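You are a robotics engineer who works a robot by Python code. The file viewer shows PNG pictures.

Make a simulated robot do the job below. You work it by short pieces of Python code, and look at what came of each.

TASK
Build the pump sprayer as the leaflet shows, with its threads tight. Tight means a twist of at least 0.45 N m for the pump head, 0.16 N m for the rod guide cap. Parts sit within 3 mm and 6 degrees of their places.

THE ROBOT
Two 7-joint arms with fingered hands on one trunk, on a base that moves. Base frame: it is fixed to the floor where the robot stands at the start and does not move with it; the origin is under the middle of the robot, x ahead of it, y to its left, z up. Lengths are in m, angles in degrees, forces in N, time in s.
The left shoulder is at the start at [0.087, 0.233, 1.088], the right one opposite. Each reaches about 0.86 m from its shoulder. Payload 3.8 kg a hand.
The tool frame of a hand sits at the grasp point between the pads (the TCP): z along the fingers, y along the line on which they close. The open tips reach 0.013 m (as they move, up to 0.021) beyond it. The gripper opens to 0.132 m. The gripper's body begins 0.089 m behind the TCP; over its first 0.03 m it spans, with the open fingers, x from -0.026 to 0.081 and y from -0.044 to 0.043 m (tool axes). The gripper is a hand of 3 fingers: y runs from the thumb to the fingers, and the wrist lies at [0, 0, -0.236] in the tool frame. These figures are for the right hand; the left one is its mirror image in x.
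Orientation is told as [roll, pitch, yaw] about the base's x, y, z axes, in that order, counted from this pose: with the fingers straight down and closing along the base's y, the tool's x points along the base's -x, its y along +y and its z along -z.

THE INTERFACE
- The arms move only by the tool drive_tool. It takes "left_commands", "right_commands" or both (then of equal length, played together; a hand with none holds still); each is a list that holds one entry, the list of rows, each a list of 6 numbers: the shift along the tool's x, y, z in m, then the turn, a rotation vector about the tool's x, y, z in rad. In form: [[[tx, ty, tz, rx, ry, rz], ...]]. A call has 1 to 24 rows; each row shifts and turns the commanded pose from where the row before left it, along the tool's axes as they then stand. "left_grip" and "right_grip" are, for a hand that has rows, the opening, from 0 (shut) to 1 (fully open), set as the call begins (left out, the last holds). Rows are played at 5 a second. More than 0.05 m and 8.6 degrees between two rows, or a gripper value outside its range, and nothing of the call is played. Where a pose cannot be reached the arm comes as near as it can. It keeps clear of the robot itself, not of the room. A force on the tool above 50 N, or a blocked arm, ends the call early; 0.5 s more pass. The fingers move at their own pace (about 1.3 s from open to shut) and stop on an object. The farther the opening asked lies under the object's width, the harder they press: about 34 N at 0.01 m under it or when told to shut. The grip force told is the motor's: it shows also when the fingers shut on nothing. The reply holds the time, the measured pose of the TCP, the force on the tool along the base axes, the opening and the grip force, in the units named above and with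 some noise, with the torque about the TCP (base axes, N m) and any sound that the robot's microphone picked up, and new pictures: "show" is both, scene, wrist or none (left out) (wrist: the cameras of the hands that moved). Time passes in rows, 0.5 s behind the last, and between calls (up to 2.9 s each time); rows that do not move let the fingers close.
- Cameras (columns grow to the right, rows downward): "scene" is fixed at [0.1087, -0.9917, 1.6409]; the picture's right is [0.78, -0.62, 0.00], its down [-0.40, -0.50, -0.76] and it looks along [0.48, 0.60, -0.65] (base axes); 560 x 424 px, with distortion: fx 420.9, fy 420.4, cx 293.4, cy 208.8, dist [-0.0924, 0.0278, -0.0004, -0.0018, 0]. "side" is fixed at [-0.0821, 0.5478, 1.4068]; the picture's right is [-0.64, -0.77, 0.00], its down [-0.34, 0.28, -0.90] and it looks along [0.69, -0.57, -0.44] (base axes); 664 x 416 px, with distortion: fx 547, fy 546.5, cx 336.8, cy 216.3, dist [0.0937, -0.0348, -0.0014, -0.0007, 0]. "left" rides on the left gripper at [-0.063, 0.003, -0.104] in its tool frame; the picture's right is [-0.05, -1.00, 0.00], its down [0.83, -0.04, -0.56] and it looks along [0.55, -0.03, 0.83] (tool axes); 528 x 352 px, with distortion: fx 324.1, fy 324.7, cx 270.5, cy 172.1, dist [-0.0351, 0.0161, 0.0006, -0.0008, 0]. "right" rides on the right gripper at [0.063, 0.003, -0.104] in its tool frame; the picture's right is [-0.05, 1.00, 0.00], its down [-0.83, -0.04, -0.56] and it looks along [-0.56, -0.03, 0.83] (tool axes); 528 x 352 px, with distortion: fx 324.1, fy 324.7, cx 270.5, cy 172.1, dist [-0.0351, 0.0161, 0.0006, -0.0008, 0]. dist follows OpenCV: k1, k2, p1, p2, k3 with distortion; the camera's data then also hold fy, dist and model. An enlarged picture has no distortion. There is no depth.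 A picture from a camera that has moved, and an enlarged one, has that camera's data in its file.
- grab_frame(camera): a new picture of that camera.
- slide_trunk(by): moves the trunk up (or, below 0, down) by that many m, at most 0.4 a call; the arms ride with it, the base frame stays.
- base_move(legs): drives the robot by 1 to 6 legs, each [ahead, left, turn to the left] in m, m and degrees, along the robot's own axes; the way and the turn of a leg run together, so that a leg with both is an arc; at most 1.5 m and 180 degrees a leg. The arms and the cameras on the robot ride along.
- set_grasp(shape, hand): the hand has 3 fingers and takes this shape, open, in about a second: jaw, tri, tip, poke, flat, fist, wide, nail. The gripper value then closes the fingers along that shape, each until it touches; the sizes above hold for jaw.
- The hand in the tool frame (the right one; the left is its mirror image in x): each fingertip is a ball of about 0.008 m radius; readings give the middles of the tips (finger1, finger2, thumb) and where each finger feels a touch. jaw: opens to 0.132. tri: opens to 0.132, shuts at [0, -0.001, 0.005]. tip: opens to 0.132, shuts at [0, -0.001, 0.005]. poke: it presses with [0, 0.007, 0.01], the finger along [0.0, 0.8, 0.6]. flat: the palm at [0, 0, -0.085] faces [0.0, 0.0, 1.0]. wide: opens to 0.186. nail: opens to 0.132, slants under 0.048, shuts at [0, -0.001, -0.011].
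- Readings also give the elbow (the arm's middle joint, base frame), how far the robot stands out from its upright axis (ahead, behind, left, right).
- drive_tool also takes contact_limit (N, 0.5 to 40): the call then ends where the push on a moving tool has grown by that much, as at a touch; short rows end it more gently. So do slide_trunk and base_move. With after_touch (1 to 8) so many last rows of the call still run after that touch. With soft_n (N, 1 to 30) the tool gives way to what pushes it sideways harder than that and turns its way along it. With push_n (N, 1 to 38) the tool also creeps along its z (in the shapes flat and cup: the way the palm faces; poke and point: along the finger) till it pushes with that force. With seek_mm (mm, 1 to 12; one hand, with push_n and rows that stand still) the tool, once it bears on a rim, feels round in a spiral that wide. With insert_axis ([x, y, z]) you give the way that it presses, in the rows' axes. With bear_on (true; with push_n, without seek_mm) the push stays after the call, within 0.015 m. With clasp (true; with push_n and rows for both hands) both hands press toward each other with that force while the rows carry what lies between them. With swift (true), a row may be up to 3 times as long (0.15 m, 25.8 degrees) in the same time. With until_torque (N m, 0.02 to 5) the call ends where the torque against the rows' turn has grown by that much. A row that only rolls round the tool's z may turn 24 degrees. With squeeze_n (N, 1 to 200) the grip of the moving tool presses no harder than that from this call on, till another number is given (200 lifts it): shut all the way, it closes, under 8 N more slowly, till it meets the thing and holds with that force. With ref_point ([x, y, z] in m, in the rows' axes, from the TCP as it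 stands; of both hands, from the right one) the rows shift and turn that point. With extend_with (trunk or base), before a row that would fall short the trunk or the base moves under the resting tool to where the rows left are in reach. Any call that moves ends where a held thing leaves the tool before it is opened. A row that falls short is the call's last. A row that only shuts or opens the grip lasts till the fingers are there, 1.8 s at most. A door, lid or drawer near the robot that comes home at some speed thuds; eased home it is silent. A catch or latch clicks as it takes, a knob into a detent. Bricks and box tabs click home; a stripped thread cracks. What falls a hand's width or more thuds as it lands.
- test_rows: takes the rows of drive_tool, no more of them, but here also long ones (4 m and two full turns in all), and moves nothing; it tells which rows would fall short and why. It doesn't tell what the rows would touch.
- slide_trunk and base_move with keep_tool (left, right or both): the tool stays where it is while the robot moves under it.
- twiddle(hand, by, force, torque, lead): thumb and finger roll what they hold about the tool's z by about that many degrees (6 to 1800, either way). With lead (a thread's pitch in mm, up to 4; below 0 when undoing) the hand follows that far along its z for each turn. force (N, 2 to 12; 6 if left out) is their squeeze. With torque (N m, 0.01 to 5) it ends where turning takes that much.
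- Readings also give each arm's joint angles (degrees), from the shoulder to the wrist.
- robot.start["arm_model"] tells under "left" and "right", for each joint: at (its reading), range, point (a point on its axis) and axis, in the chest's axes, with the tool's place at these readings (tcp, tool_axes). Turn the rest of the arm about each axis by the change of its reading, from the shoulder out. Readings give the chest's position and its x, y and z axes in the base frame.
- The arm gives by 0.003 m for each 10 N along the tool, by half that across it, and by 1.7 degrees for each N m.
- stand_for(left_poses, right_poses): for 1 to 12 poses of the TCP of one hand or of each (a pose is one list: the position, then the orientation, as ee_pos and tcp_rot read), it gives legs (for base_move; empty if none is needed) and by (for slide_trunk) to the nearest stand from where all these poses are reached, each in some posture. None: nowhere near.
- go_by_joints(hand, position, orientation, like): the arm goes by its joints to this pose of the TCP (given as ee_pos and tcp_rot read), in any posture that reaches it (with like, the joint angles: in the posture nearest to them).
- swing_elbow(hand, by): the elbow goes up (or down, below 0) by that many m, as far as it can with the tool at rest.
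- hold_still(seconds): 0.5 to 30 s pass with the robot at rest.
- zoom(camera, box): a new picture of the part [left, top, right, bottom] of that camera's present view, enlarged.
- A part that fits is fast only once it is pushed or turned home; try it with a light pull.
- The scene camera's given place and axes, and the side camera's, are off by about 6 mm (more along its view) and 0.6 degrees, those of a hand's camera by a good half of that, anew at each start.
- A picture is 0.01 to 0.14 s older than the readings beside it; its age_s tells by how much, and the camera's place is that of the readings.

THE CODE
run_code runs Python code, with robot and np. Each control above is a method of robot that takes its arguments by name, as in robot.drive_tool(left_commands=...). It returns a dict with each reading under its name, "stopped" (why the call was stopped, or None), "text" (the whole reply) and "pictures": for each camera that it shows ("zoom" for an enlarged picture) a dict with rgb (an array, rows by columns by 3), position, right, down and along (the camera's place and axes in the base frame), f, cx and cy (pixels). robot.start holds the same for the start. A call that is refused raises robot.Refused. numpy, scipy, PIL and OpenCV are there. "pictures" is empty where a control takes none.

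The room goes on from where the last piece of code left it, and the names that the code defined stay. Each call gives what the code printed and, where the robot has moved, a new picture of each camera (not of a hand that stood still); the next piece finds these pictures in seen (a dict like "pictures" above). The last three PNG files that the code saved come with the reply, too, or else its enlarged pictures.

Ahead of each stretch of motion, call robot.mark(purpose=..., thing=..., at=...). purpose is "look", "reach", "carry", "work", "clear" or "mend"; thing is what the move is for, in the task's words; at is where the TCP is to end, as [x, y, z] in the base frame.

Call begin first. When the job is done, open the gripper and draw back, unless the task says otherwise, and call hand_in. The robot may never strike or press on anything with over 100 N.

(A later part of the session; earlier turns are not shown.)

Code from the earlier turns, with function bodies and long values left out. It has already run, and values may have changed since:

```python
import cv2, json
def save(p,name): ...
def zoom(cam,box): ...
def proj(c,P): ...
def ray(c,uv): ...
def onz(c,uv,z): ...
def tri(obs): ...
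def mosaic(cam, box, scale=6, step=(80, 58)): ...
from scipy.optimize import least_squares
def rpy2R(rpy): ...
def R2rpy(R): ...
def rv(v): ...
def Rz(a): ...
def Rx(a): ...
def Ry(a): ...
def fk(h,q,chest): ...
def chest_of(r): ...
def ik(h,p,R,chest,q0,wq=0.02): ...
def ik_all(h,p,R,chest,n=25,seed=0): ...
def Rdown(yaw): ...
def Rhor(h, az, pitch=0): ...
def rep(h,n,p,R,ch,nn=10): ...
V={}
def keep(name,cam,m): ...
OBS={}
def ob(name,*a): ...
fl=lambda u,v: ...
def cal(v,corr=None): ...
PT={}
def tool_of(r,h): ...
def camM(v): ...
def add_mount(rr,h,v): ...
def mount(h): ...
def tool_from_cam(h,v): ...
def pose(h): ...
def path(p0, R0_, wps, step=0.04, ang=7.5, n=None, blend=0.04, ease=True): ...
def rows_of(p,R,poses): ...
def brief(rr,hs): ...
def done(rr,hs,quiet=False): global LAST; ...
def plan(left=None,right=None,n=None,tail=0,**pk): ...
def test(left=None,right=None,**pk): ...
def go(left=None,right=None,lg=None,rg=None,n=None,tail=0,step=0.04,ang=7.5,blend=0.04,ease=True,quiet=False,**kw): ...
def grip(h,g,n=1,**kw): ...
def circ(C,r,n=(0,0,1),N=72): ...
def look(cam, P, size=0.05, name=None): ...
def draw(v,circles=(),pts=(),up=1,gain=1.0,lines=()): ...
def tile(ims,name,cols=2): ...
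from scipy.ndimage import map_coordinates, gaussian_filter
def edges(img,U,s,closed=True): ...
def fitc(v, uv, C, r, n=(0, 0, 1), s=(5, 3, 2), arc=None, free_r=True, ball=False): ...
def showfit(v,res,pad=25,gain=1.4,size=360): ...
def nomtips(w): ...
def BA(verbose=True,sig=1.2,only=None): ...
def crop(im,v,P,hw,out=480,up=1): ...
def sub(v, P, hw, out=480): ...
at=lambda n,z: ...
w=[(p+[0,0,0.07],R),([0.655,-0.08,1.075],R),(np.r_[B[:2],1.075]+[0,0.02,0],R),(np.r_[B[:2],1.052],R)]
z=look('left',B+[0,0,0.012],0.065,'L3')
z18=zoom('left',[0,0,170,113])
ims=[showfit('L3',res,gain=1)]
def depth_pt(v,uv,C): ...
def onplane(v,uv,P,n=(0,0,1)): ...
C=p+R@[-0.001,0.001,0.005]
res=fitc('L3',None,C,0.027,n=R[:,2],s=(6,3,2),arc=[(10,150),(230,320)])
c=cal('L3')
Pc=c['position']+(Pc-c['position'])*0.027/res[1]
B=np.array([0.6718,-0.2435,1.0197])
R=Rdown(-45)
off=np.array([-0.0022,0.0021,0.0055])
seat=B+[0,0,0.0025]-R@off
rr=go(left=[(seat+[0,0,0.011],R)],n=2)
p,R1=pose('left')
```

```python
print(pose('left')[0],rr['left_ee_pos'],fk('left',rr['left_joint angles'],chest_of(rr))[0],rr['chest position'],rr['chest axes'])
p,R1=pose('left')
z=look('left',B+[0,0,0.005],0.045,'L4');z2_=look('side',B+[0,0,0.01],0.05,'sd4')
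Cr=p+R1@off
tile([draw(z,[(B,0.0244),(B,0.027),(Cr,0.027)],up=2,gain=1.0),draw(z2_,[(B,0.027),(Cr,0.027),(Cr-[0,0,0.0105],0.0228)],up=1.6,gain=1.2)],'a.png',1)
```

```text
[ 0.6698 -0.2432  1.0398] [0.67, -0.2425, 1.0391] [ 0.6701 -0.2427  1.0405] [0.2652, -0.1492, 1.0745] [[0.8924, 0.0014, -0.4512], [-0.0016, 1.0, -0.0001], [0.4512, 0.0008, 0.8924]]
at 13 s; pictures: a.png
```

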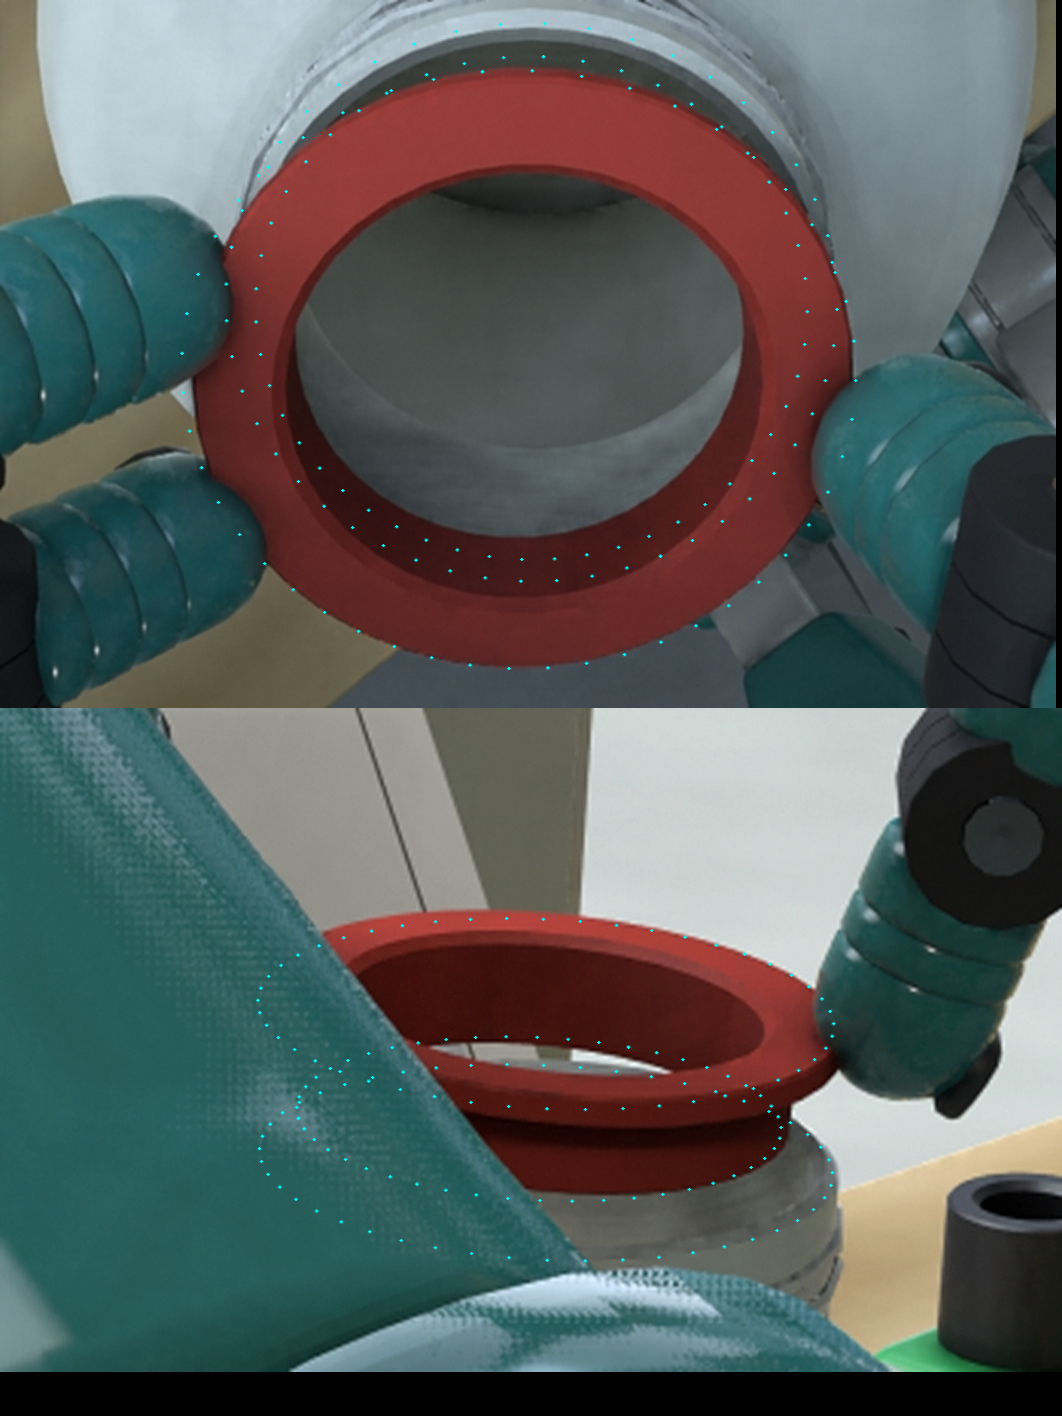

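```python
def neck_px():
    z=look('left',B+[0,0,0.005],0.045)
    c=cal(z);uv=proj(c,B)[0]
    res=fitc(z,uv+[0,-8],B,0.0244,s=(10,4,2),arc=[(70,110)],free_r=False)
    return z,res
for i in range(3):
    z,res=neck_px()
    print(pose('left')[0],R2rpy(pose('left')[1]).round(2),'age',z['age_s'],'cx',z['cx'],z['cy'],'top edge raw',(res[3][:,1].min()-z['cy'])/z['f']*1000)
    rr=robot.hold_still(seconds=0.5)
    print('   ',rr['time'],rr['left_ee_pos'],rr['left_tcp_rot'],fk('left',rr['left_joint angles'],chest_of(rr))[0],rr['left_joint angles'],rr['chest position'],rr['right_ee_pos'],pose('right')[0])
z,res=neck_px()
save(draw(z,[(B,0.0244),(B,0.027)],up=2),'a.png')
```

```text
[ 0.6698 -0.2432  1.0398] [ -0.32  -0.09 -44.97] age 0.106 cx 273.2 269.7 top edge raw -336.67493305493116
    13.1 [0.67, -0.2425, 1.0393] [-0.4, 0.0, -45.0] [ 0.67   -0.2428  1.0406] [138.6, 28.4, -72.6, 77.7, -68.4, 99.3, -52.5] [0.2651, -0.1493, 1.0746] [0.6176, -0.4456, 1.1583] [ 0.6173 -0.445   1.1573]
[ 0.6698 -0.2432  1.0399] [ -0.32  -0.06 -44.96] age 0.116 cx 273.2 269.7 top edge raw -336.75913964179557
    13.6 [0.6699, -0.2426, 1.0393] [-0.4, 0.0, -45.0] [ 0.67   -0.2428  1.0406] [138.6, 28.4, -72.6, 77.7, -68.4, 99.3, -52.5] [0.2651, -0.1493, 1.0746] [0.6176, -0.4456, 1.1583] [ 0.6173 -0.445   1.1573]
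[ 0.6697 -0.2432  1.04  ] [ -0.31  -0.06 -44.97] age 0.126 cx 274.4 270.1 top edge raw -336.84372759750005
    14.1 [0.6699, -0.2426, 1.0393] [-0.2, 0.0, -45.1] [ 0.67   -0.2428  1.0406] [138.6, 28.4, -72.6, 77.7, -68.4, 99.3, -52.5] [0.2651, -0.1493, 1.0746] [0.6176, -0.4456, 1.1583] [ 0.6173 -0.4451  1.1573]
at 14 s; pictures: scene, side, a.png
```

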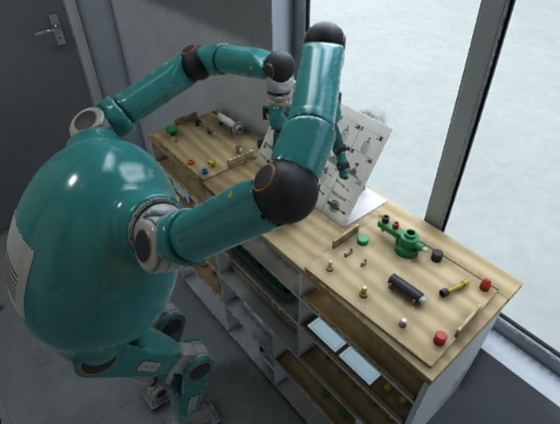

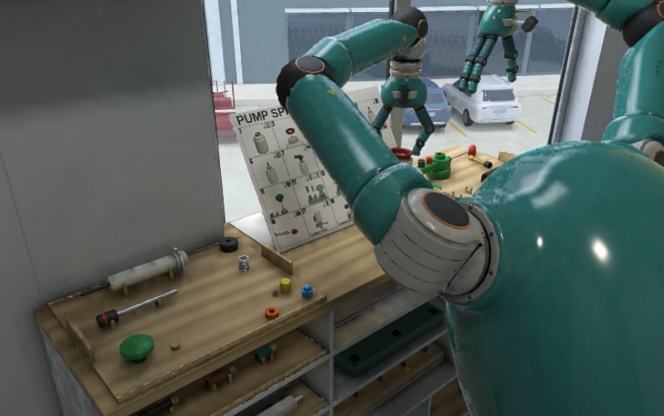

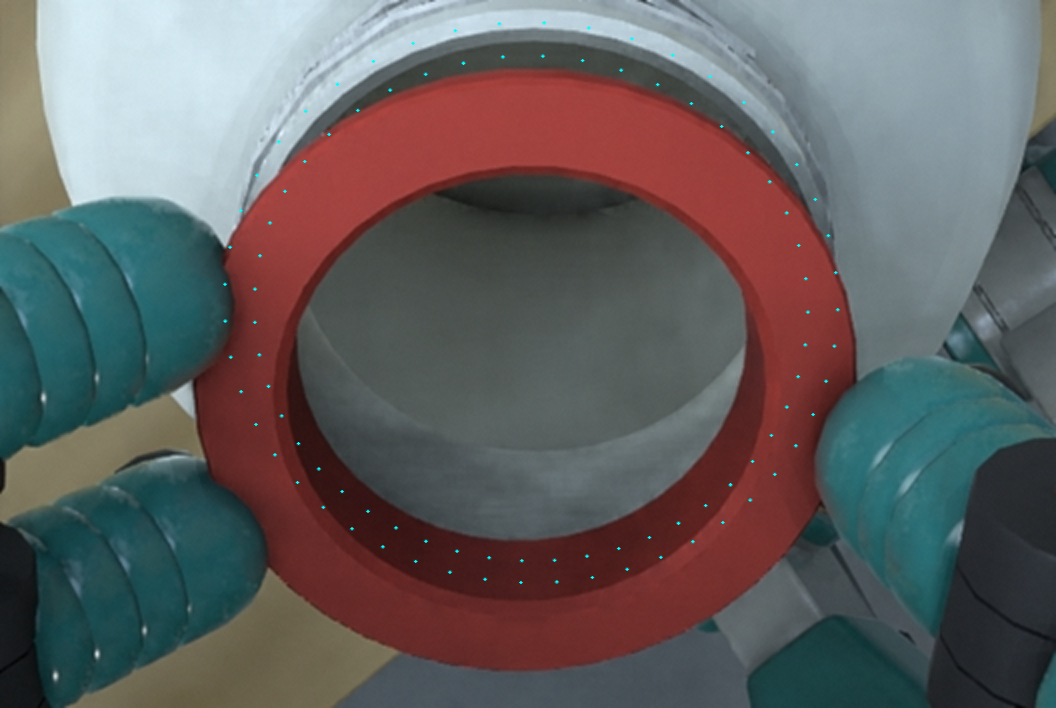

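```python
ch=chest_of(rr)
a=fk('left',[140.0,27.3,-72.5,75.1,-68.0,100.7,-53.4],ch);b=fk('left',[138.6,28.4,-72.6,77.7,-68.4,99.3,-52.45],ch)
print(a[0],R2rpy(a[1]),b[0],R2rpy(b[1]),b[0]-a[0])
keep('L4m','left',mosaic('left',[150,0,390,210],scale=5))
p,R1=pose('left')
save(draw('L4m',[(B,0.0244)]),'a.png')
keep('sd4m','side',mosaic('side',[365,120,465,190],scale=6))
save(cv2.resize(V['sd4m']['rgb'],None,fx=2,fy=2,interpolation=cv2.INTER_CUBIC),'b.png')
```

```text
[ 0.6712 -0.2463  1.0519] [  0.1349   0.0988 -44.9903] [ 0.67   -0.2428  1.0406] [ -0.3829  -0.0597 -44.9503] [-0.0012  0.0035 -0.0113]
at 14 s; pictures: a.png, b.png
```

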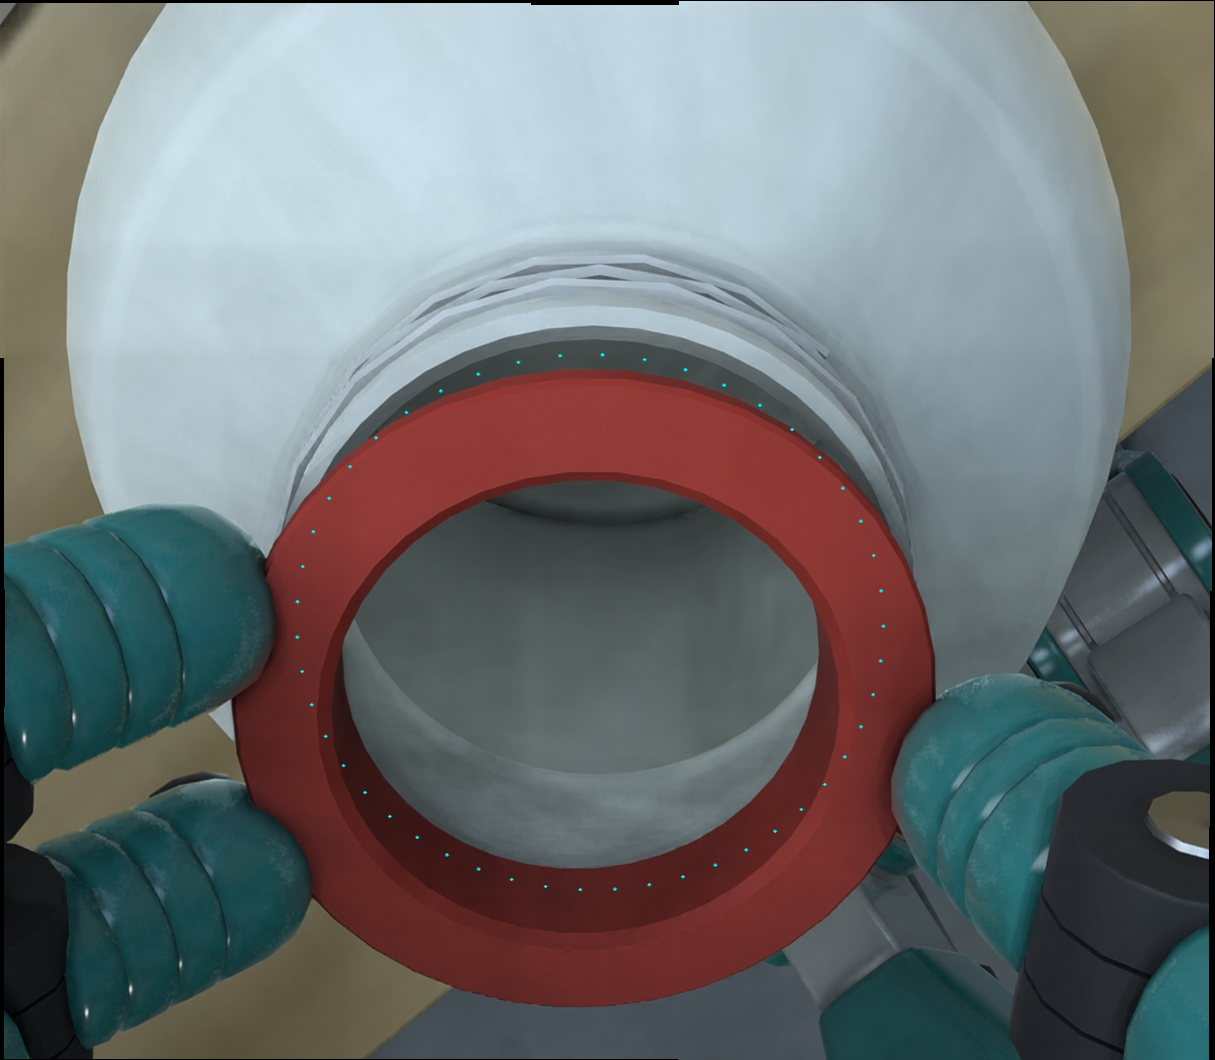

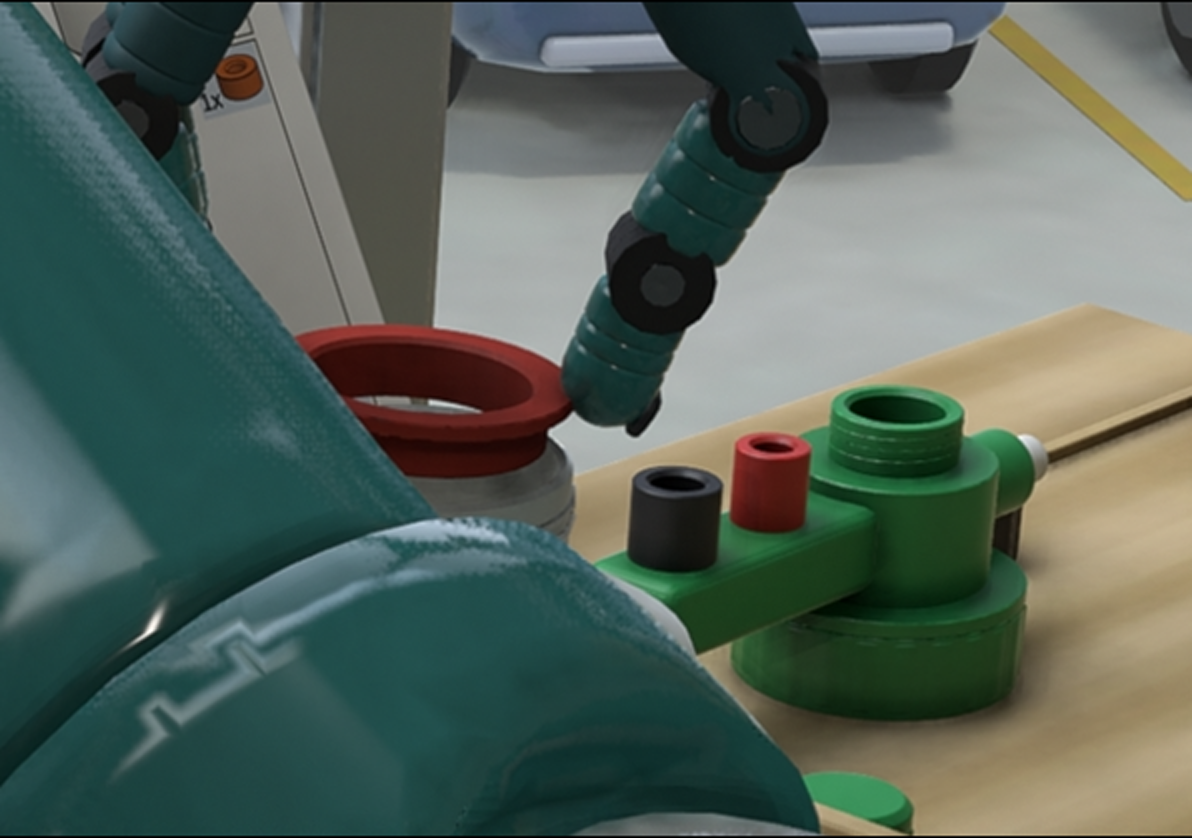

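```python
def fitax(items,P0,n0=(0,0,1),sp=(0.005,0.005,0.005),sn=0.01,s=(6,3,2),out=None,gain=1.2,hw=None,sr=None):
    # items: (view, h along axis, r, arcs in picture degrees or None); sn in degrees
    P0=np.array(P0,float);n0=np.array(n0,float);n0/=np.linalg.norm(n0)
    a=np.cross(n0,[1,0,0] if abs(n0[0])<0.9 else [0,1,0]);a/=np.linalg.norm(a);b=np.cross(n0,a)
    its=[((V[v] if isinstance(v,str) else v),h,r_,arc) for v,h,r_,arc in items]
    cs=[cal(i[0]) for i in its];im={}
    for i in its:
        if id(i[0]) not in im: im[id(i[0])]=gaussian_filter(i[0]['rgb'].astype(np.float32),(0.8,0.8,0))
    t=np.linspace(0,2*np.pi,120,endpoint=False);CS=np.outer(np.cos(t),a)+np.outer(np.sin(t),b)
    def model(x):
        Q=rv(np.radians(x[3])*a+np.radians(x[4])*b);P=P0+x[:3]/1000
        return [(proj(c,P+(h*n0+(r_+x[5+k]/1000)*CS)@Q.T),proj(c,P+Q@n0*h)[0]) for k,(c,(v,h,r_,arc)) in enumerate(zip(cs,its))],P,Q@n0
    x=np.zeros(5+len(its))
    for ss in s:
        M=model(x)[0];D=[]
        for (U,uc),(v,h,r_,arc) in zip(M,its):
            E,N,g=edges(im[id(v)],U,ss);m=np.ones(len(U),bool)
            if arc is not None:
                an=np.degrees(np.arctan2(-(U[:,1]-uc[1]),U[:,0]-uc[0]));m[:]=False
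                for a0,a1 in (arc if isinstance(arc,list) else [arc]): m|=((an-a0)%360)<=(a1-a0)
            H,W=v['rgb'].shape[:2];m&=(U[:,0]>3)&(U[:,0]<W-4)&(U[:,1]>3)&(U[:,1]<H-4)
            D.append((E,N,np.sqrt(np.clip(g/np.percentile(g[m],70),0,1))*m,m))
        def f(y):
            return np.concatenate([((U-E)*N).sum(1)*w*0.7 for (U,_),(E,N,w,m) in zip(model(y)[0],D)]+[y[:3]/1000/np.array(sp),y[3:5]/sn,y[5:]/(sr or 0.005)])
        so=least_squares(f,x,loss='soft_l1',f_scale=0.6);x=so.x
    M,P,n=model(x)
    err=[round(float(np.median(np.abs(((U-E)*N).sum(1))[m])),2) for (U,_),(E,N,w,m) in zip(M,D)]
    print('fit',P,'axis',n,'tilt',np.degrees(np.arccos(np.clip(n@n0,-1,1))).round(1),'err',err,('dr',x[5:].round(2)) if sr else '')
    if out is not None:
        for vid in im:
            ks=[k for k,i in enumerate(its) if id(i[0])==vid]
            U=np.vstack([M[k][0][D[k][3]] for k in ks]);Ua=np.vstack([M[k][0] for k in ks])
            lo=Ua.min(0)-25;hi=Ua.max(0)+25;k_=480/max(hi-lo)
            o=cv2.warpAffine(np.clip(its[ks[0]][0]['rgb']*float(gain),0,255).astype(np.uint8),np.array([[k_,0,-lo[0]*k_],[0,k_,-lo[1]*k_]]),(480,480),flags=cv2.INTER_CUBIC)
            for u in U[::2]:
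                u=(u-lo)*k_;cv2.circle(o,(int(u[0]*16),int(u[1]*16)),14,(255,255,0),-1,cv2.LINE_AA,4)
            out.append(o)
    return P,n
ims=[]
Pn,_=fitax([('L4m',0,0.0244,(45,135)),('L4m',0,0.0263,(45,135))],B+[0.0015,-0.0018,-0.0008],sp=(0.005,0.005,0.0003),s=(8,4,2),out=ims,sr=0.1)
Pr,nr=fitax([('L4m',-0.0007,0.027,[(10,150),(230,320)]),('L4m',-0.001,0.019,(30,150)),('L4m',-0.0105,0.019,(215,325))],p+R1@off,sn=3,s=(8,4,2),out=ims,sr=0.1)
print('skirt to neck',(Pn-(Pr-0.0105*nr)))
tile(ims,'a.png')
```

```text
fit [ 0.673  -0.2452  1.019 ] axis [-0.  0.  1.] tilt 0.0 err [0.76, 0.67] ('dr', array([-0.03,  0.26]))
fit [ 0.6731 -0.2441  1.0361] axis [-0.01   -0.0342  0.9994] tilt 2.0 err [0.6, 0.59, 0.21] ('dr', array([-0.4 ,  0.26,  0.05]))
skirt to neck [-0.0002 -0.0015 -0.0067]
at 14 s; pictures: a.png
```

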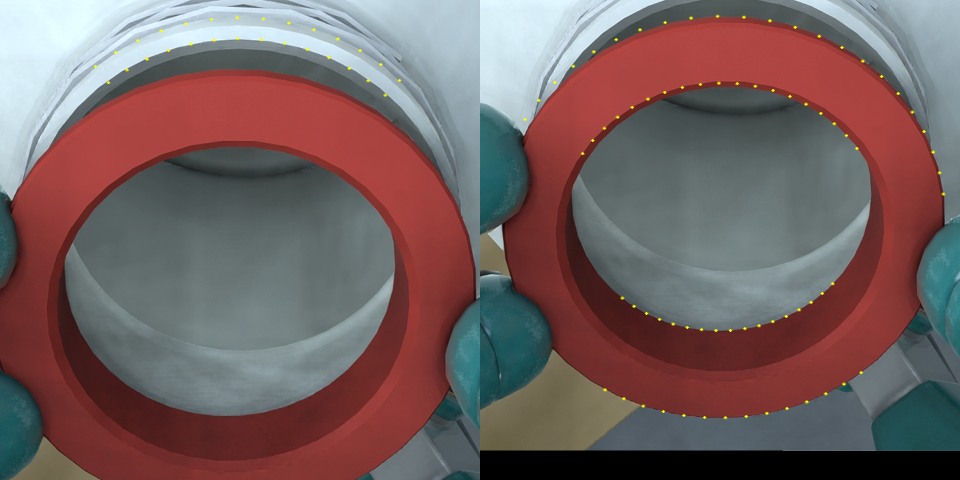

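```python
def rel(h,d,Q=None,about=None,base=None):
    p,R=base or pose(h);Q=np.eye(3) if Q is None else Q;c=p if about is None else np.array(about)
    return (c+Q@(p-c)+np.array(d,float),Q@R)
sk=Pr-0.0105*nr;Q=Rx(-1.5)
w=[rel('left',[0,-0.0014,-0.004],Q,sk),rel('left',[0,-0.0014,-0.018],Q,sk)]
rr=go(left=w,step=0.004,blend=0.001,ease=False,contact_limit=5)
z=look('left',B+[0,0,0.003],0.045);z2_=look('side',B+[0,0,0.005],0.05)
tile([draw(z,[],up=1.5),draw(z2_,[],up=1.2)],'a.png',2)
```

```text
t 15.6 stopped: stopped in row 5 (left hand): the force on the tool changed by as much as was asked; the commanded pose now lies on the row's line, as far along as the tool got
  left p [ 0.6703 -0.2432  1.0324] rpy [ -1.4  -1.3 -44.8] F [1.3, 0.0, 2.7] M [-0.05, 0.06, 0.03] w 0.04 gf 10.2 q [137.2, 29.4, -72.3, 79.9, -69.2, 97.3, -51.7]
   tips [[-0.0122, 0.0281, 0.005], [0.0122, 0.0266, 0.0055], [0.0007, -0.0264, 0.0033]]
  | left_touch: [[-0.0108, 0.0232, 0.0063], [0.0084, 0.0207, 0.0048], [-0.001, -0.0274, 0.0115]]
  | left joints allow a turn about the tool's z of: [120.0, -250.0]
  | stopped in row 5 (left hand): the force on the tool changed by as much as was asked; the commanded pose now lies on the row's line, as far along as the tool got
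at 16 s; pictures: scene, left, side, a.png
```

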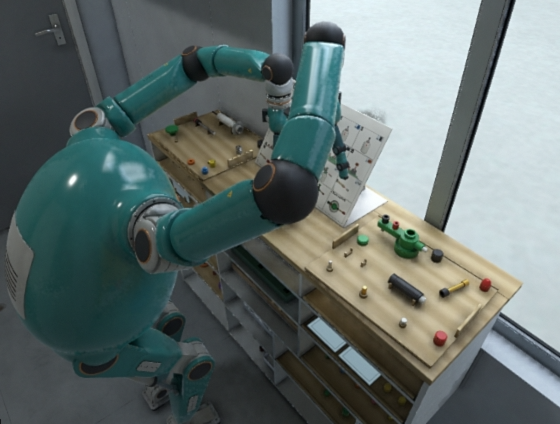

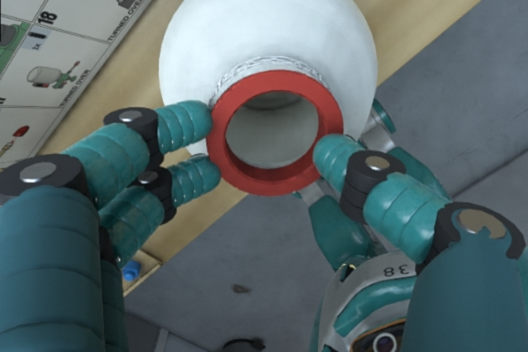

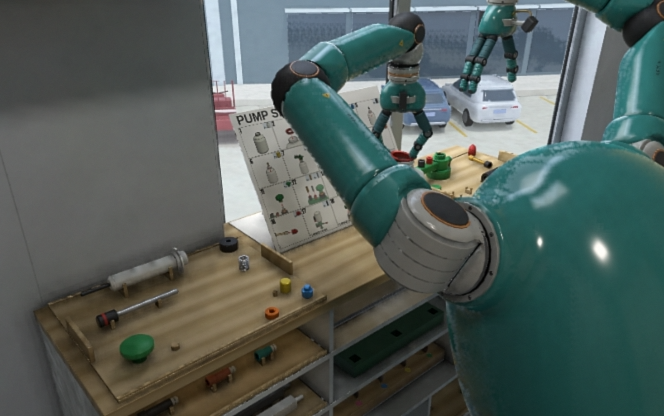

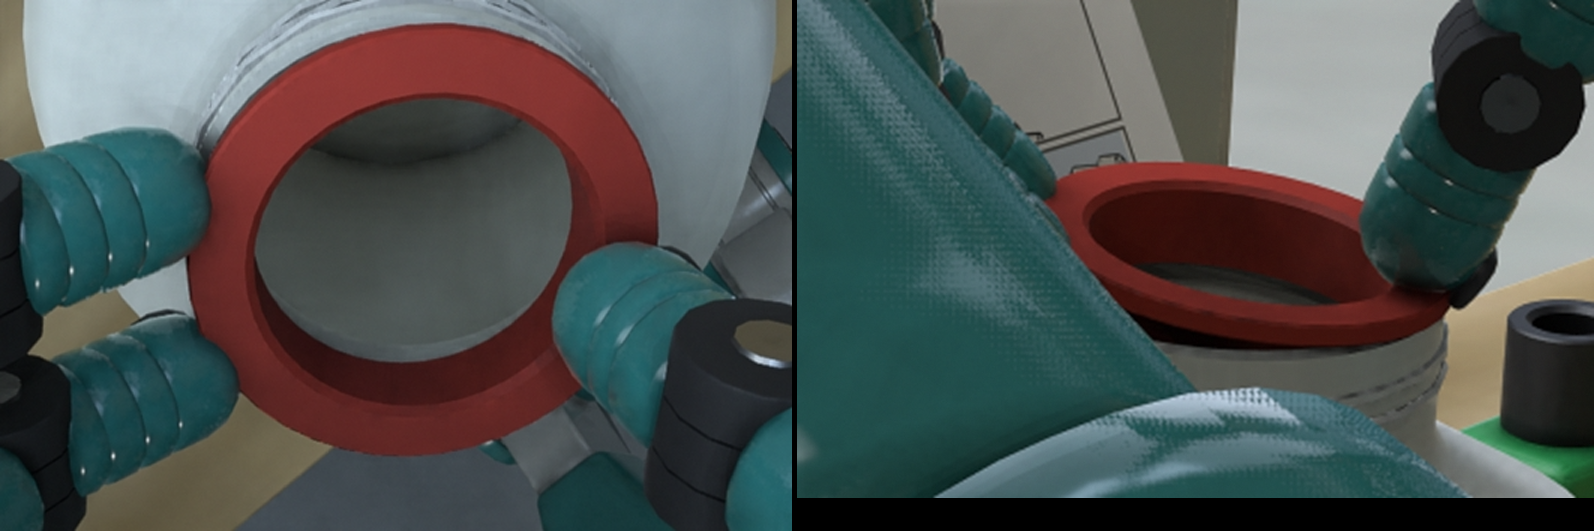

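```python
robot.mark(purpose='clear',thing='seal ring',at=[0.67,-0.243,1.04])
rr=go(left=[rel('left',[0,0,0.0]),rel('left',[0,0,0.008])],lg=0.44,n=3)
z=look('left',B+[0,0,0.003],0.045);z2_=look('side',B+[0,0,0.005],0.05)
tile([draw(z,[],up=1.5),draw(z2_,[],up=1.2)],'a.png',2)
```

```text
t 16.8 stopped: None
  left p [ 0.6698 -0.2432  1.0386] rpy [ -1.2  -1.2 -44.9] F [0.2, -0.2, 0.1] M [-0.02, -0.01, 0.02] w 0.0558 gf 0.1 q [137.9, 29.2, -72.0, 79.1, -68.8, 98.2, -52.0]
   tips [[-0.0118, 0.0359, 0.0047], [0.0116, 0.0353, 0.0047], [0.0004, -0.0358, 0.0024]]
  | left joints allow a turn about the tool's z of: [120.0, -240.0]
at 17 s; pictures: scene, left, side, a.png
```

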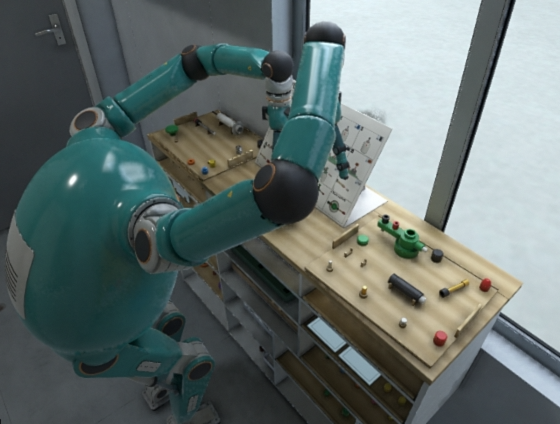

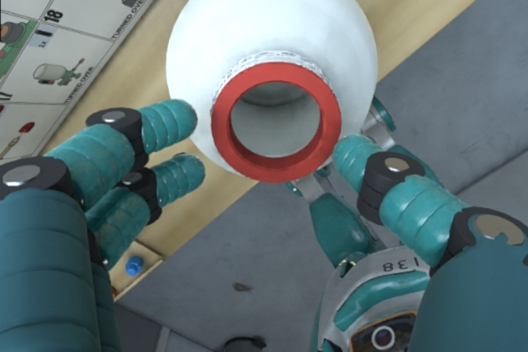

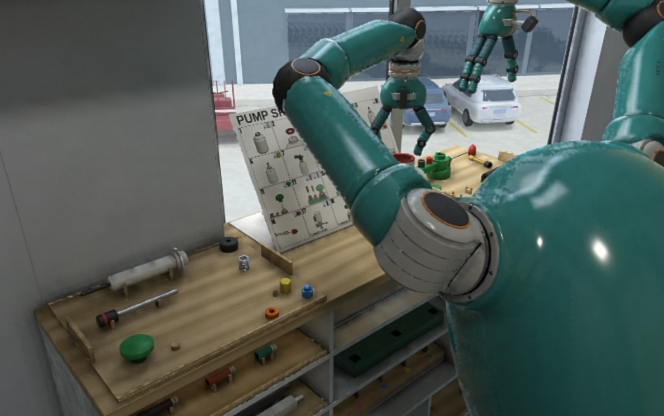

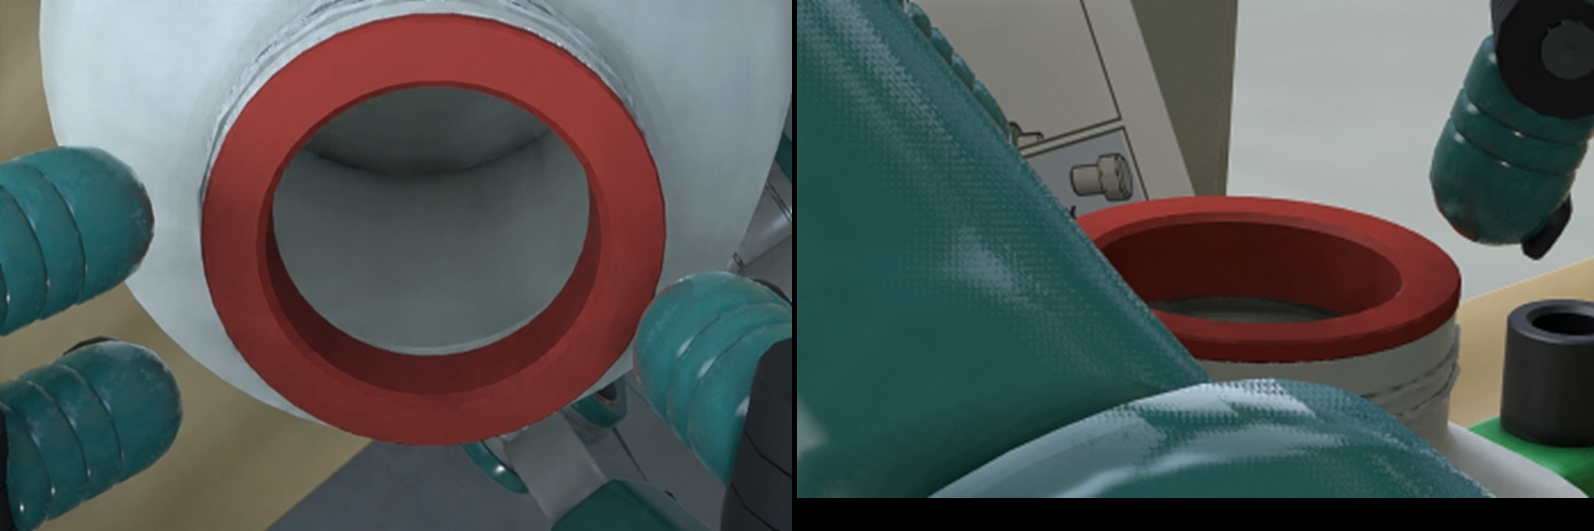

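```python
V['L5']=z;V['sd5']=z2_;ims=[]
Pr,nr=fitax([('L5',-0.0007,0.027,[(0,310)]),('L5',-0.001,0.019,(30,150)),('L5',-0.0105,0.019,(215,325))],B+[0,0,0.0025],sn=3,s=(8,4,2),out=ims,sr=0.1)
Pr2,nr=fitax([('sd5',-0.0003,0.027,[(10,120)]),('sd5',0,0.020,(-110,120))],B+[0,0,0.0025],sn=3,sp=(0.002,0.002,0.0005),s=(8,4,2),out=ims,sr=0.1)
tile(ims,'a.png')
keep('cylS','side',mosaic('side',[70,235,200,340],scale=6));keep('cylC','scene',mosaic('scene',[185,105,255,145],scale=6))
up=lambda v,k,g:cv2.resize(np.clip(V[v]['rgb']*g,0,255).astype(np.uint8),None,fx=k,fy=k,interpolation=cv2.INTER_CUBIC)
save(up('cylS',2,2.0),'b.png');save(up('cylC',3,1.7),'c.png')
```

```text
fit [ 0.6718 -0.246   1.0242] axis [-0.0533 -0.0167  0.9984] tilt 3.2 err [1.26, 1.15, 1.34] ('dr', array([-0.03, -0.01,  0.77]))
fit [ 0.6713 -0.2467  1.0223] axis [-0.0451 -0.0395  0.9982] tilt 3.4 err [2.1, 0.84] ('dr', array([ 0.01, -0.01]))
at 17 s; pictures: a.png, b.png, c.png
```

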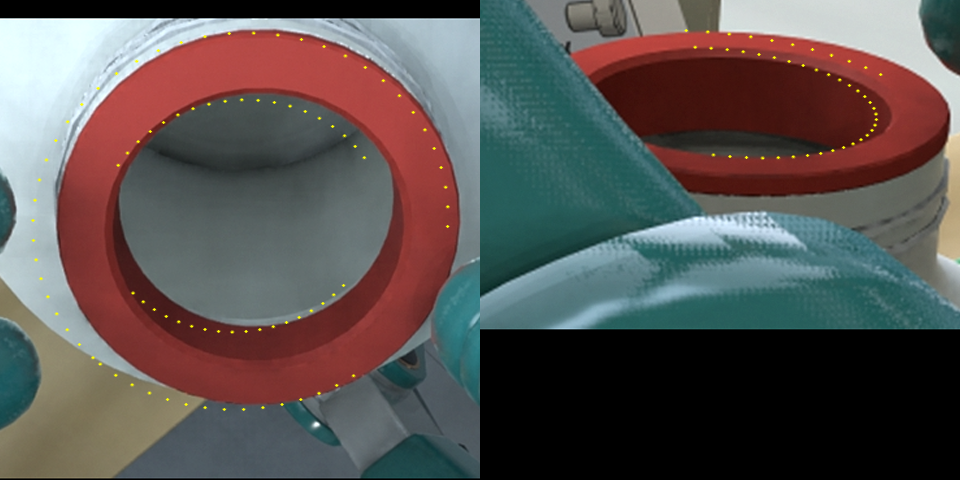

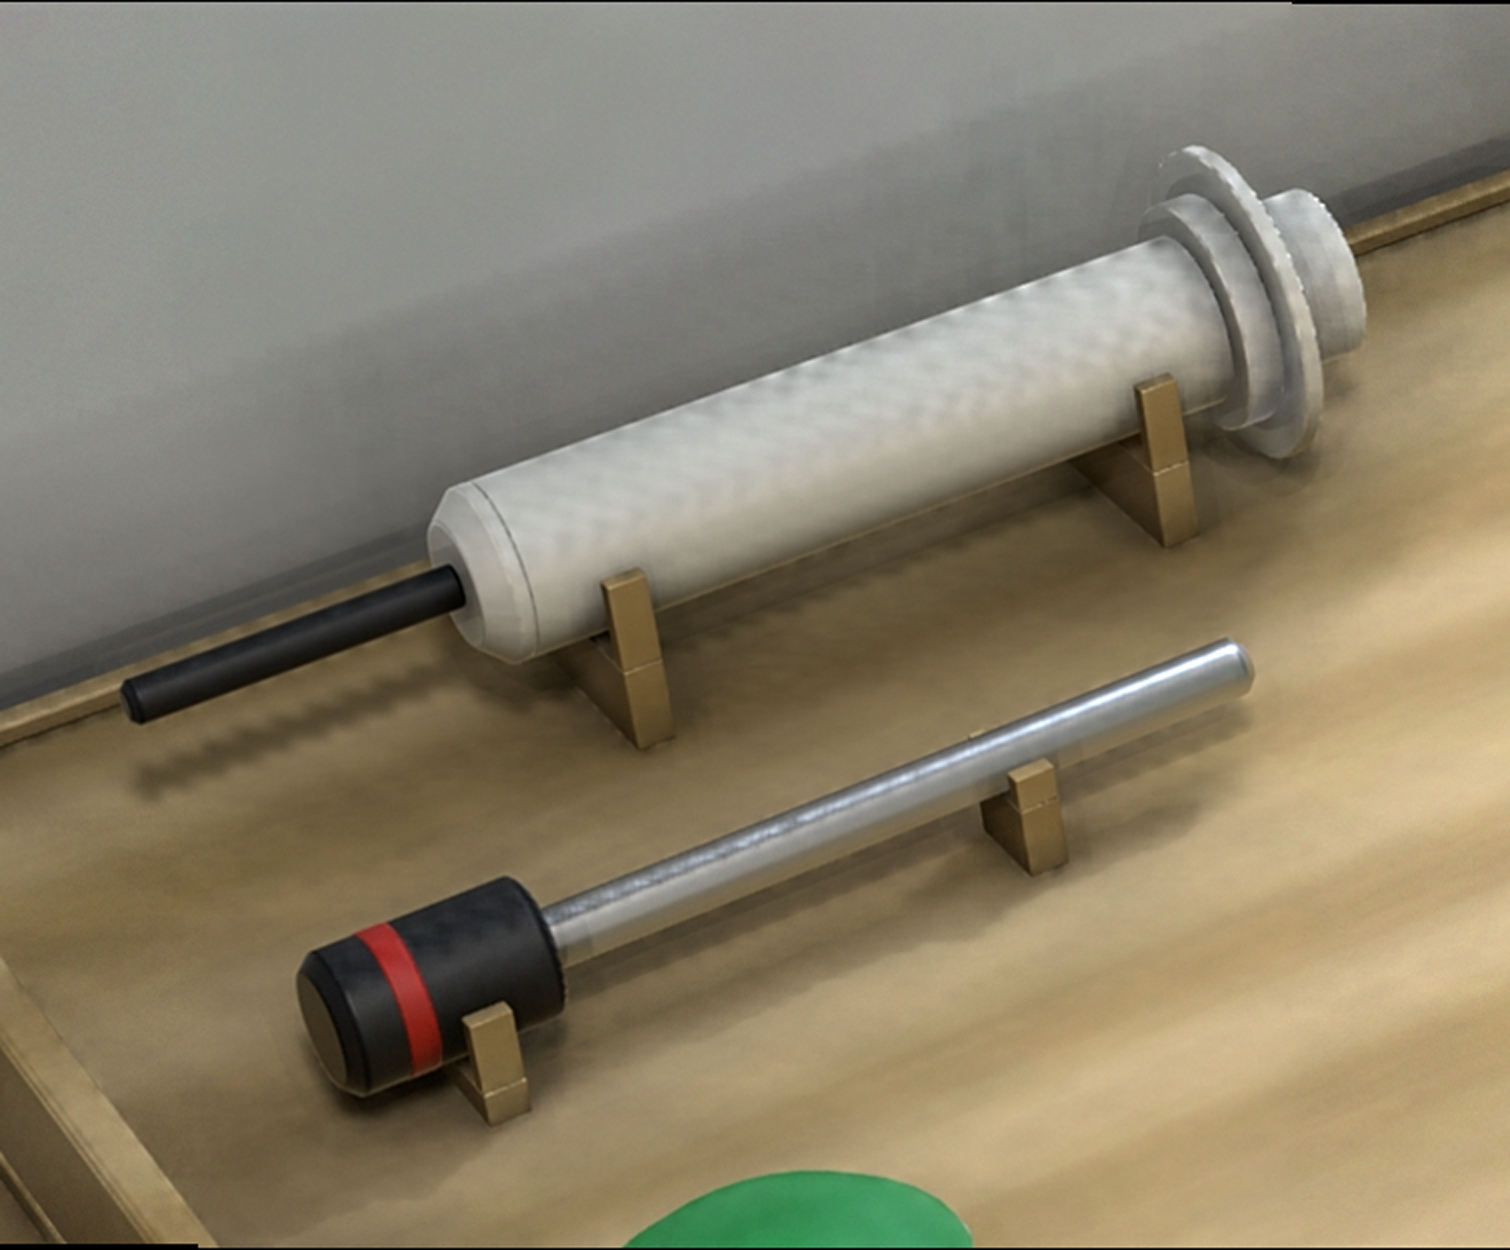

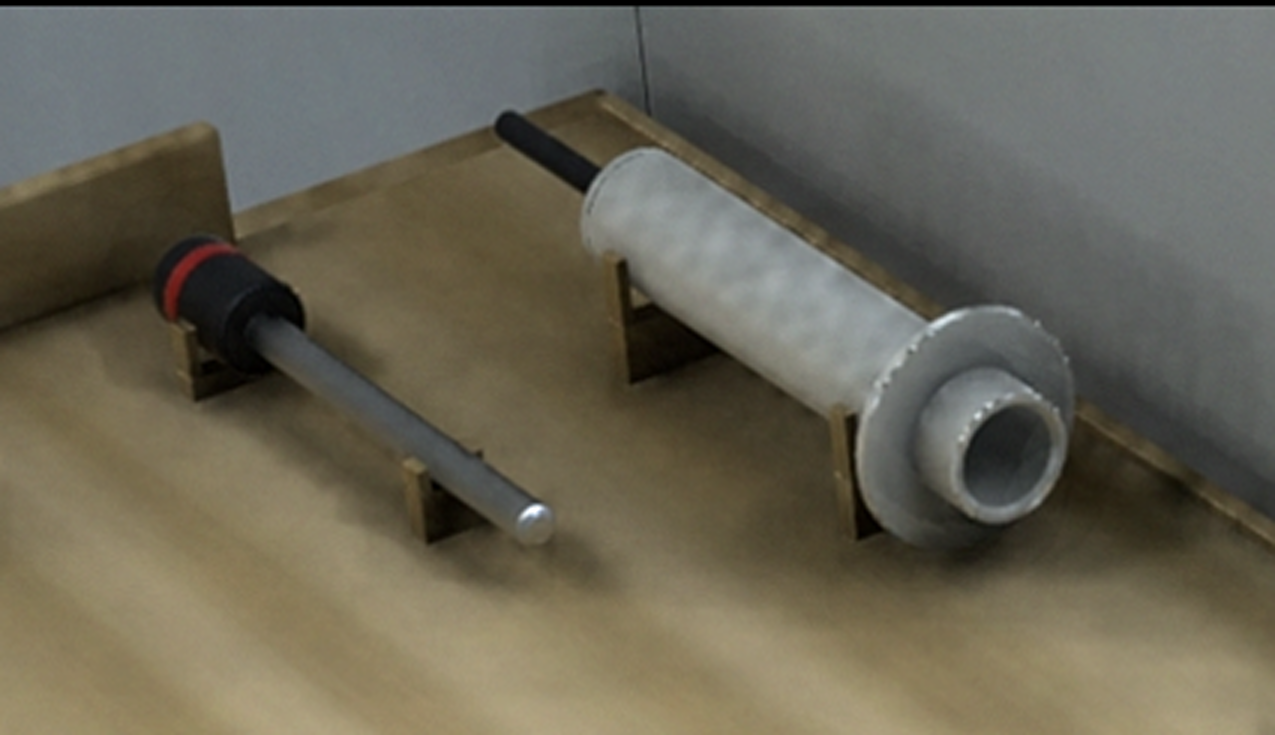

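```python
ims=[]
Pr,nr=fitax([('L5',-0.0007,0.027,[(0,310)]),('L5',-0.001,0.019,(30,150)),('L5',-0.0105,0.019,(215,325))],B+[-0.002,-0.004,0.0025],sn=3,s=(14,8,4,2),out=ims,sr=0.1)
Pr2,nr=fitax([('sd5',-0.0003,0.027,[(10,120)]),('sd5',0,0.020,(-110,120))],B+[-0.002,-0.004,0.0025],sn=1,sp=(0.002,0.002,0.0005),s=(6,4,2),out=ims,sr=0.1)
tile(ims,'a.png')
S=lambda u,v:((u+.5)/2-.5,(v+.5)/2-.5);Cc=lambda u,v:((u+.5)/3-.5,(v+.5)/3-.5)
def on_axis(v,uv,P,d):
    c=cal(v);e=ray(c,uv);A=np.stack([d,-e],1);s=np.linalg.lstsq(A,c['position']-P,rcond=None)[0];return s[0],np.linalg.norm(P+s[0]*d-c['position']-s[1]*e)
top=onplane('cylC',Cc(1014,459),[0,0,0.8735]);print('cyl top',top)
dip=PT['diptip'];ax=(top-dip)/np.linalg.norm(top-dip);print(ax,np.linalg.norm(top-dip))
L=np.linalg.norm(top-dip)
cs=[(top,0.014,ax),(top,0.0112,ax),(top-0.013*ax,0.027,ax),(top-0.016*ax,0.027,ax),(top-0.026*ax,0.0185,ax),(top-0.138*ax,0.014,ax),(top-0.145*ax,0.009,ax),(dip,0.003,ax)]
pe=onplane('cylS',S(322,1025),[0,0,0.8627]);rt=PT['rodtip'];ar=(rt-pe)/np.linalg.norm(rt-pe);print('rod',pe,rt,ar,np.linalg.norm(rt-pe))
cs+=[(pe+0.002*ar,0.0105,ar),(pe+0.03*ar,0.0105,ar),(rt,0.004,ar)]
save(draw('cylS',cs,up=2,gain=1.8),'b.png');save(draw('cylC',cs,up=3,gain=1.5),'c.png')
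for nm,uv in [('cyl cradle1',(1155,382)),('cyl cradle2',(622,577)),('rod cr1',(1030,768)),('rod cr2',(487,1011))]:
    print(nm,onplane('cylS',S(*uv),[0,0,0.8735 if 'cyl' in nm else 0.863]))
print('wall',onplane('cylS',S(700,447),[0,0,0.84]),onplane('cylC',Cc(1200,440),[0,0,0.84]))
```

```text
fit [ 0.6701 -0.2472  1.0213] axis [ 0.0163 -0.0162  0.9997] tilt 1.3 err [0.23, 0.55, 0.25] ('dr', array([-0.26,  0.8 ,  0.02]))
fit [ 0.6677 -0.2487  1.0222] axis [-0.0244 -0.0018  0.9997] tilt 1.4 err [0.67, 0.48] ('dr', array([ 0.28, -2.28]))
cyl top [0.8122 0.189  0.8735]
[ 0.0397 -0.9992 -0.0001] 0.1880657328862063
rod [0.7267 0.3782 0.8627] [0.7315 0.2422 0.8627] [ 0.0349 -0.9994  0.0002] 0.13607120245062193
cyl cradle1 [0.797  0.2246 0.8735]
cyl cradle2 [0.7939 0.31   0.8735]
rod cr1 [0.7243 0.278  0.863 ]
rod cr2 [0.7154 0.3597 0.863 ]
wall [0.8783 0.271  0.84  ] [0.8784 0.2231 0.84  ]
at 17 s; pictures: a.png, b.png, c.png
```

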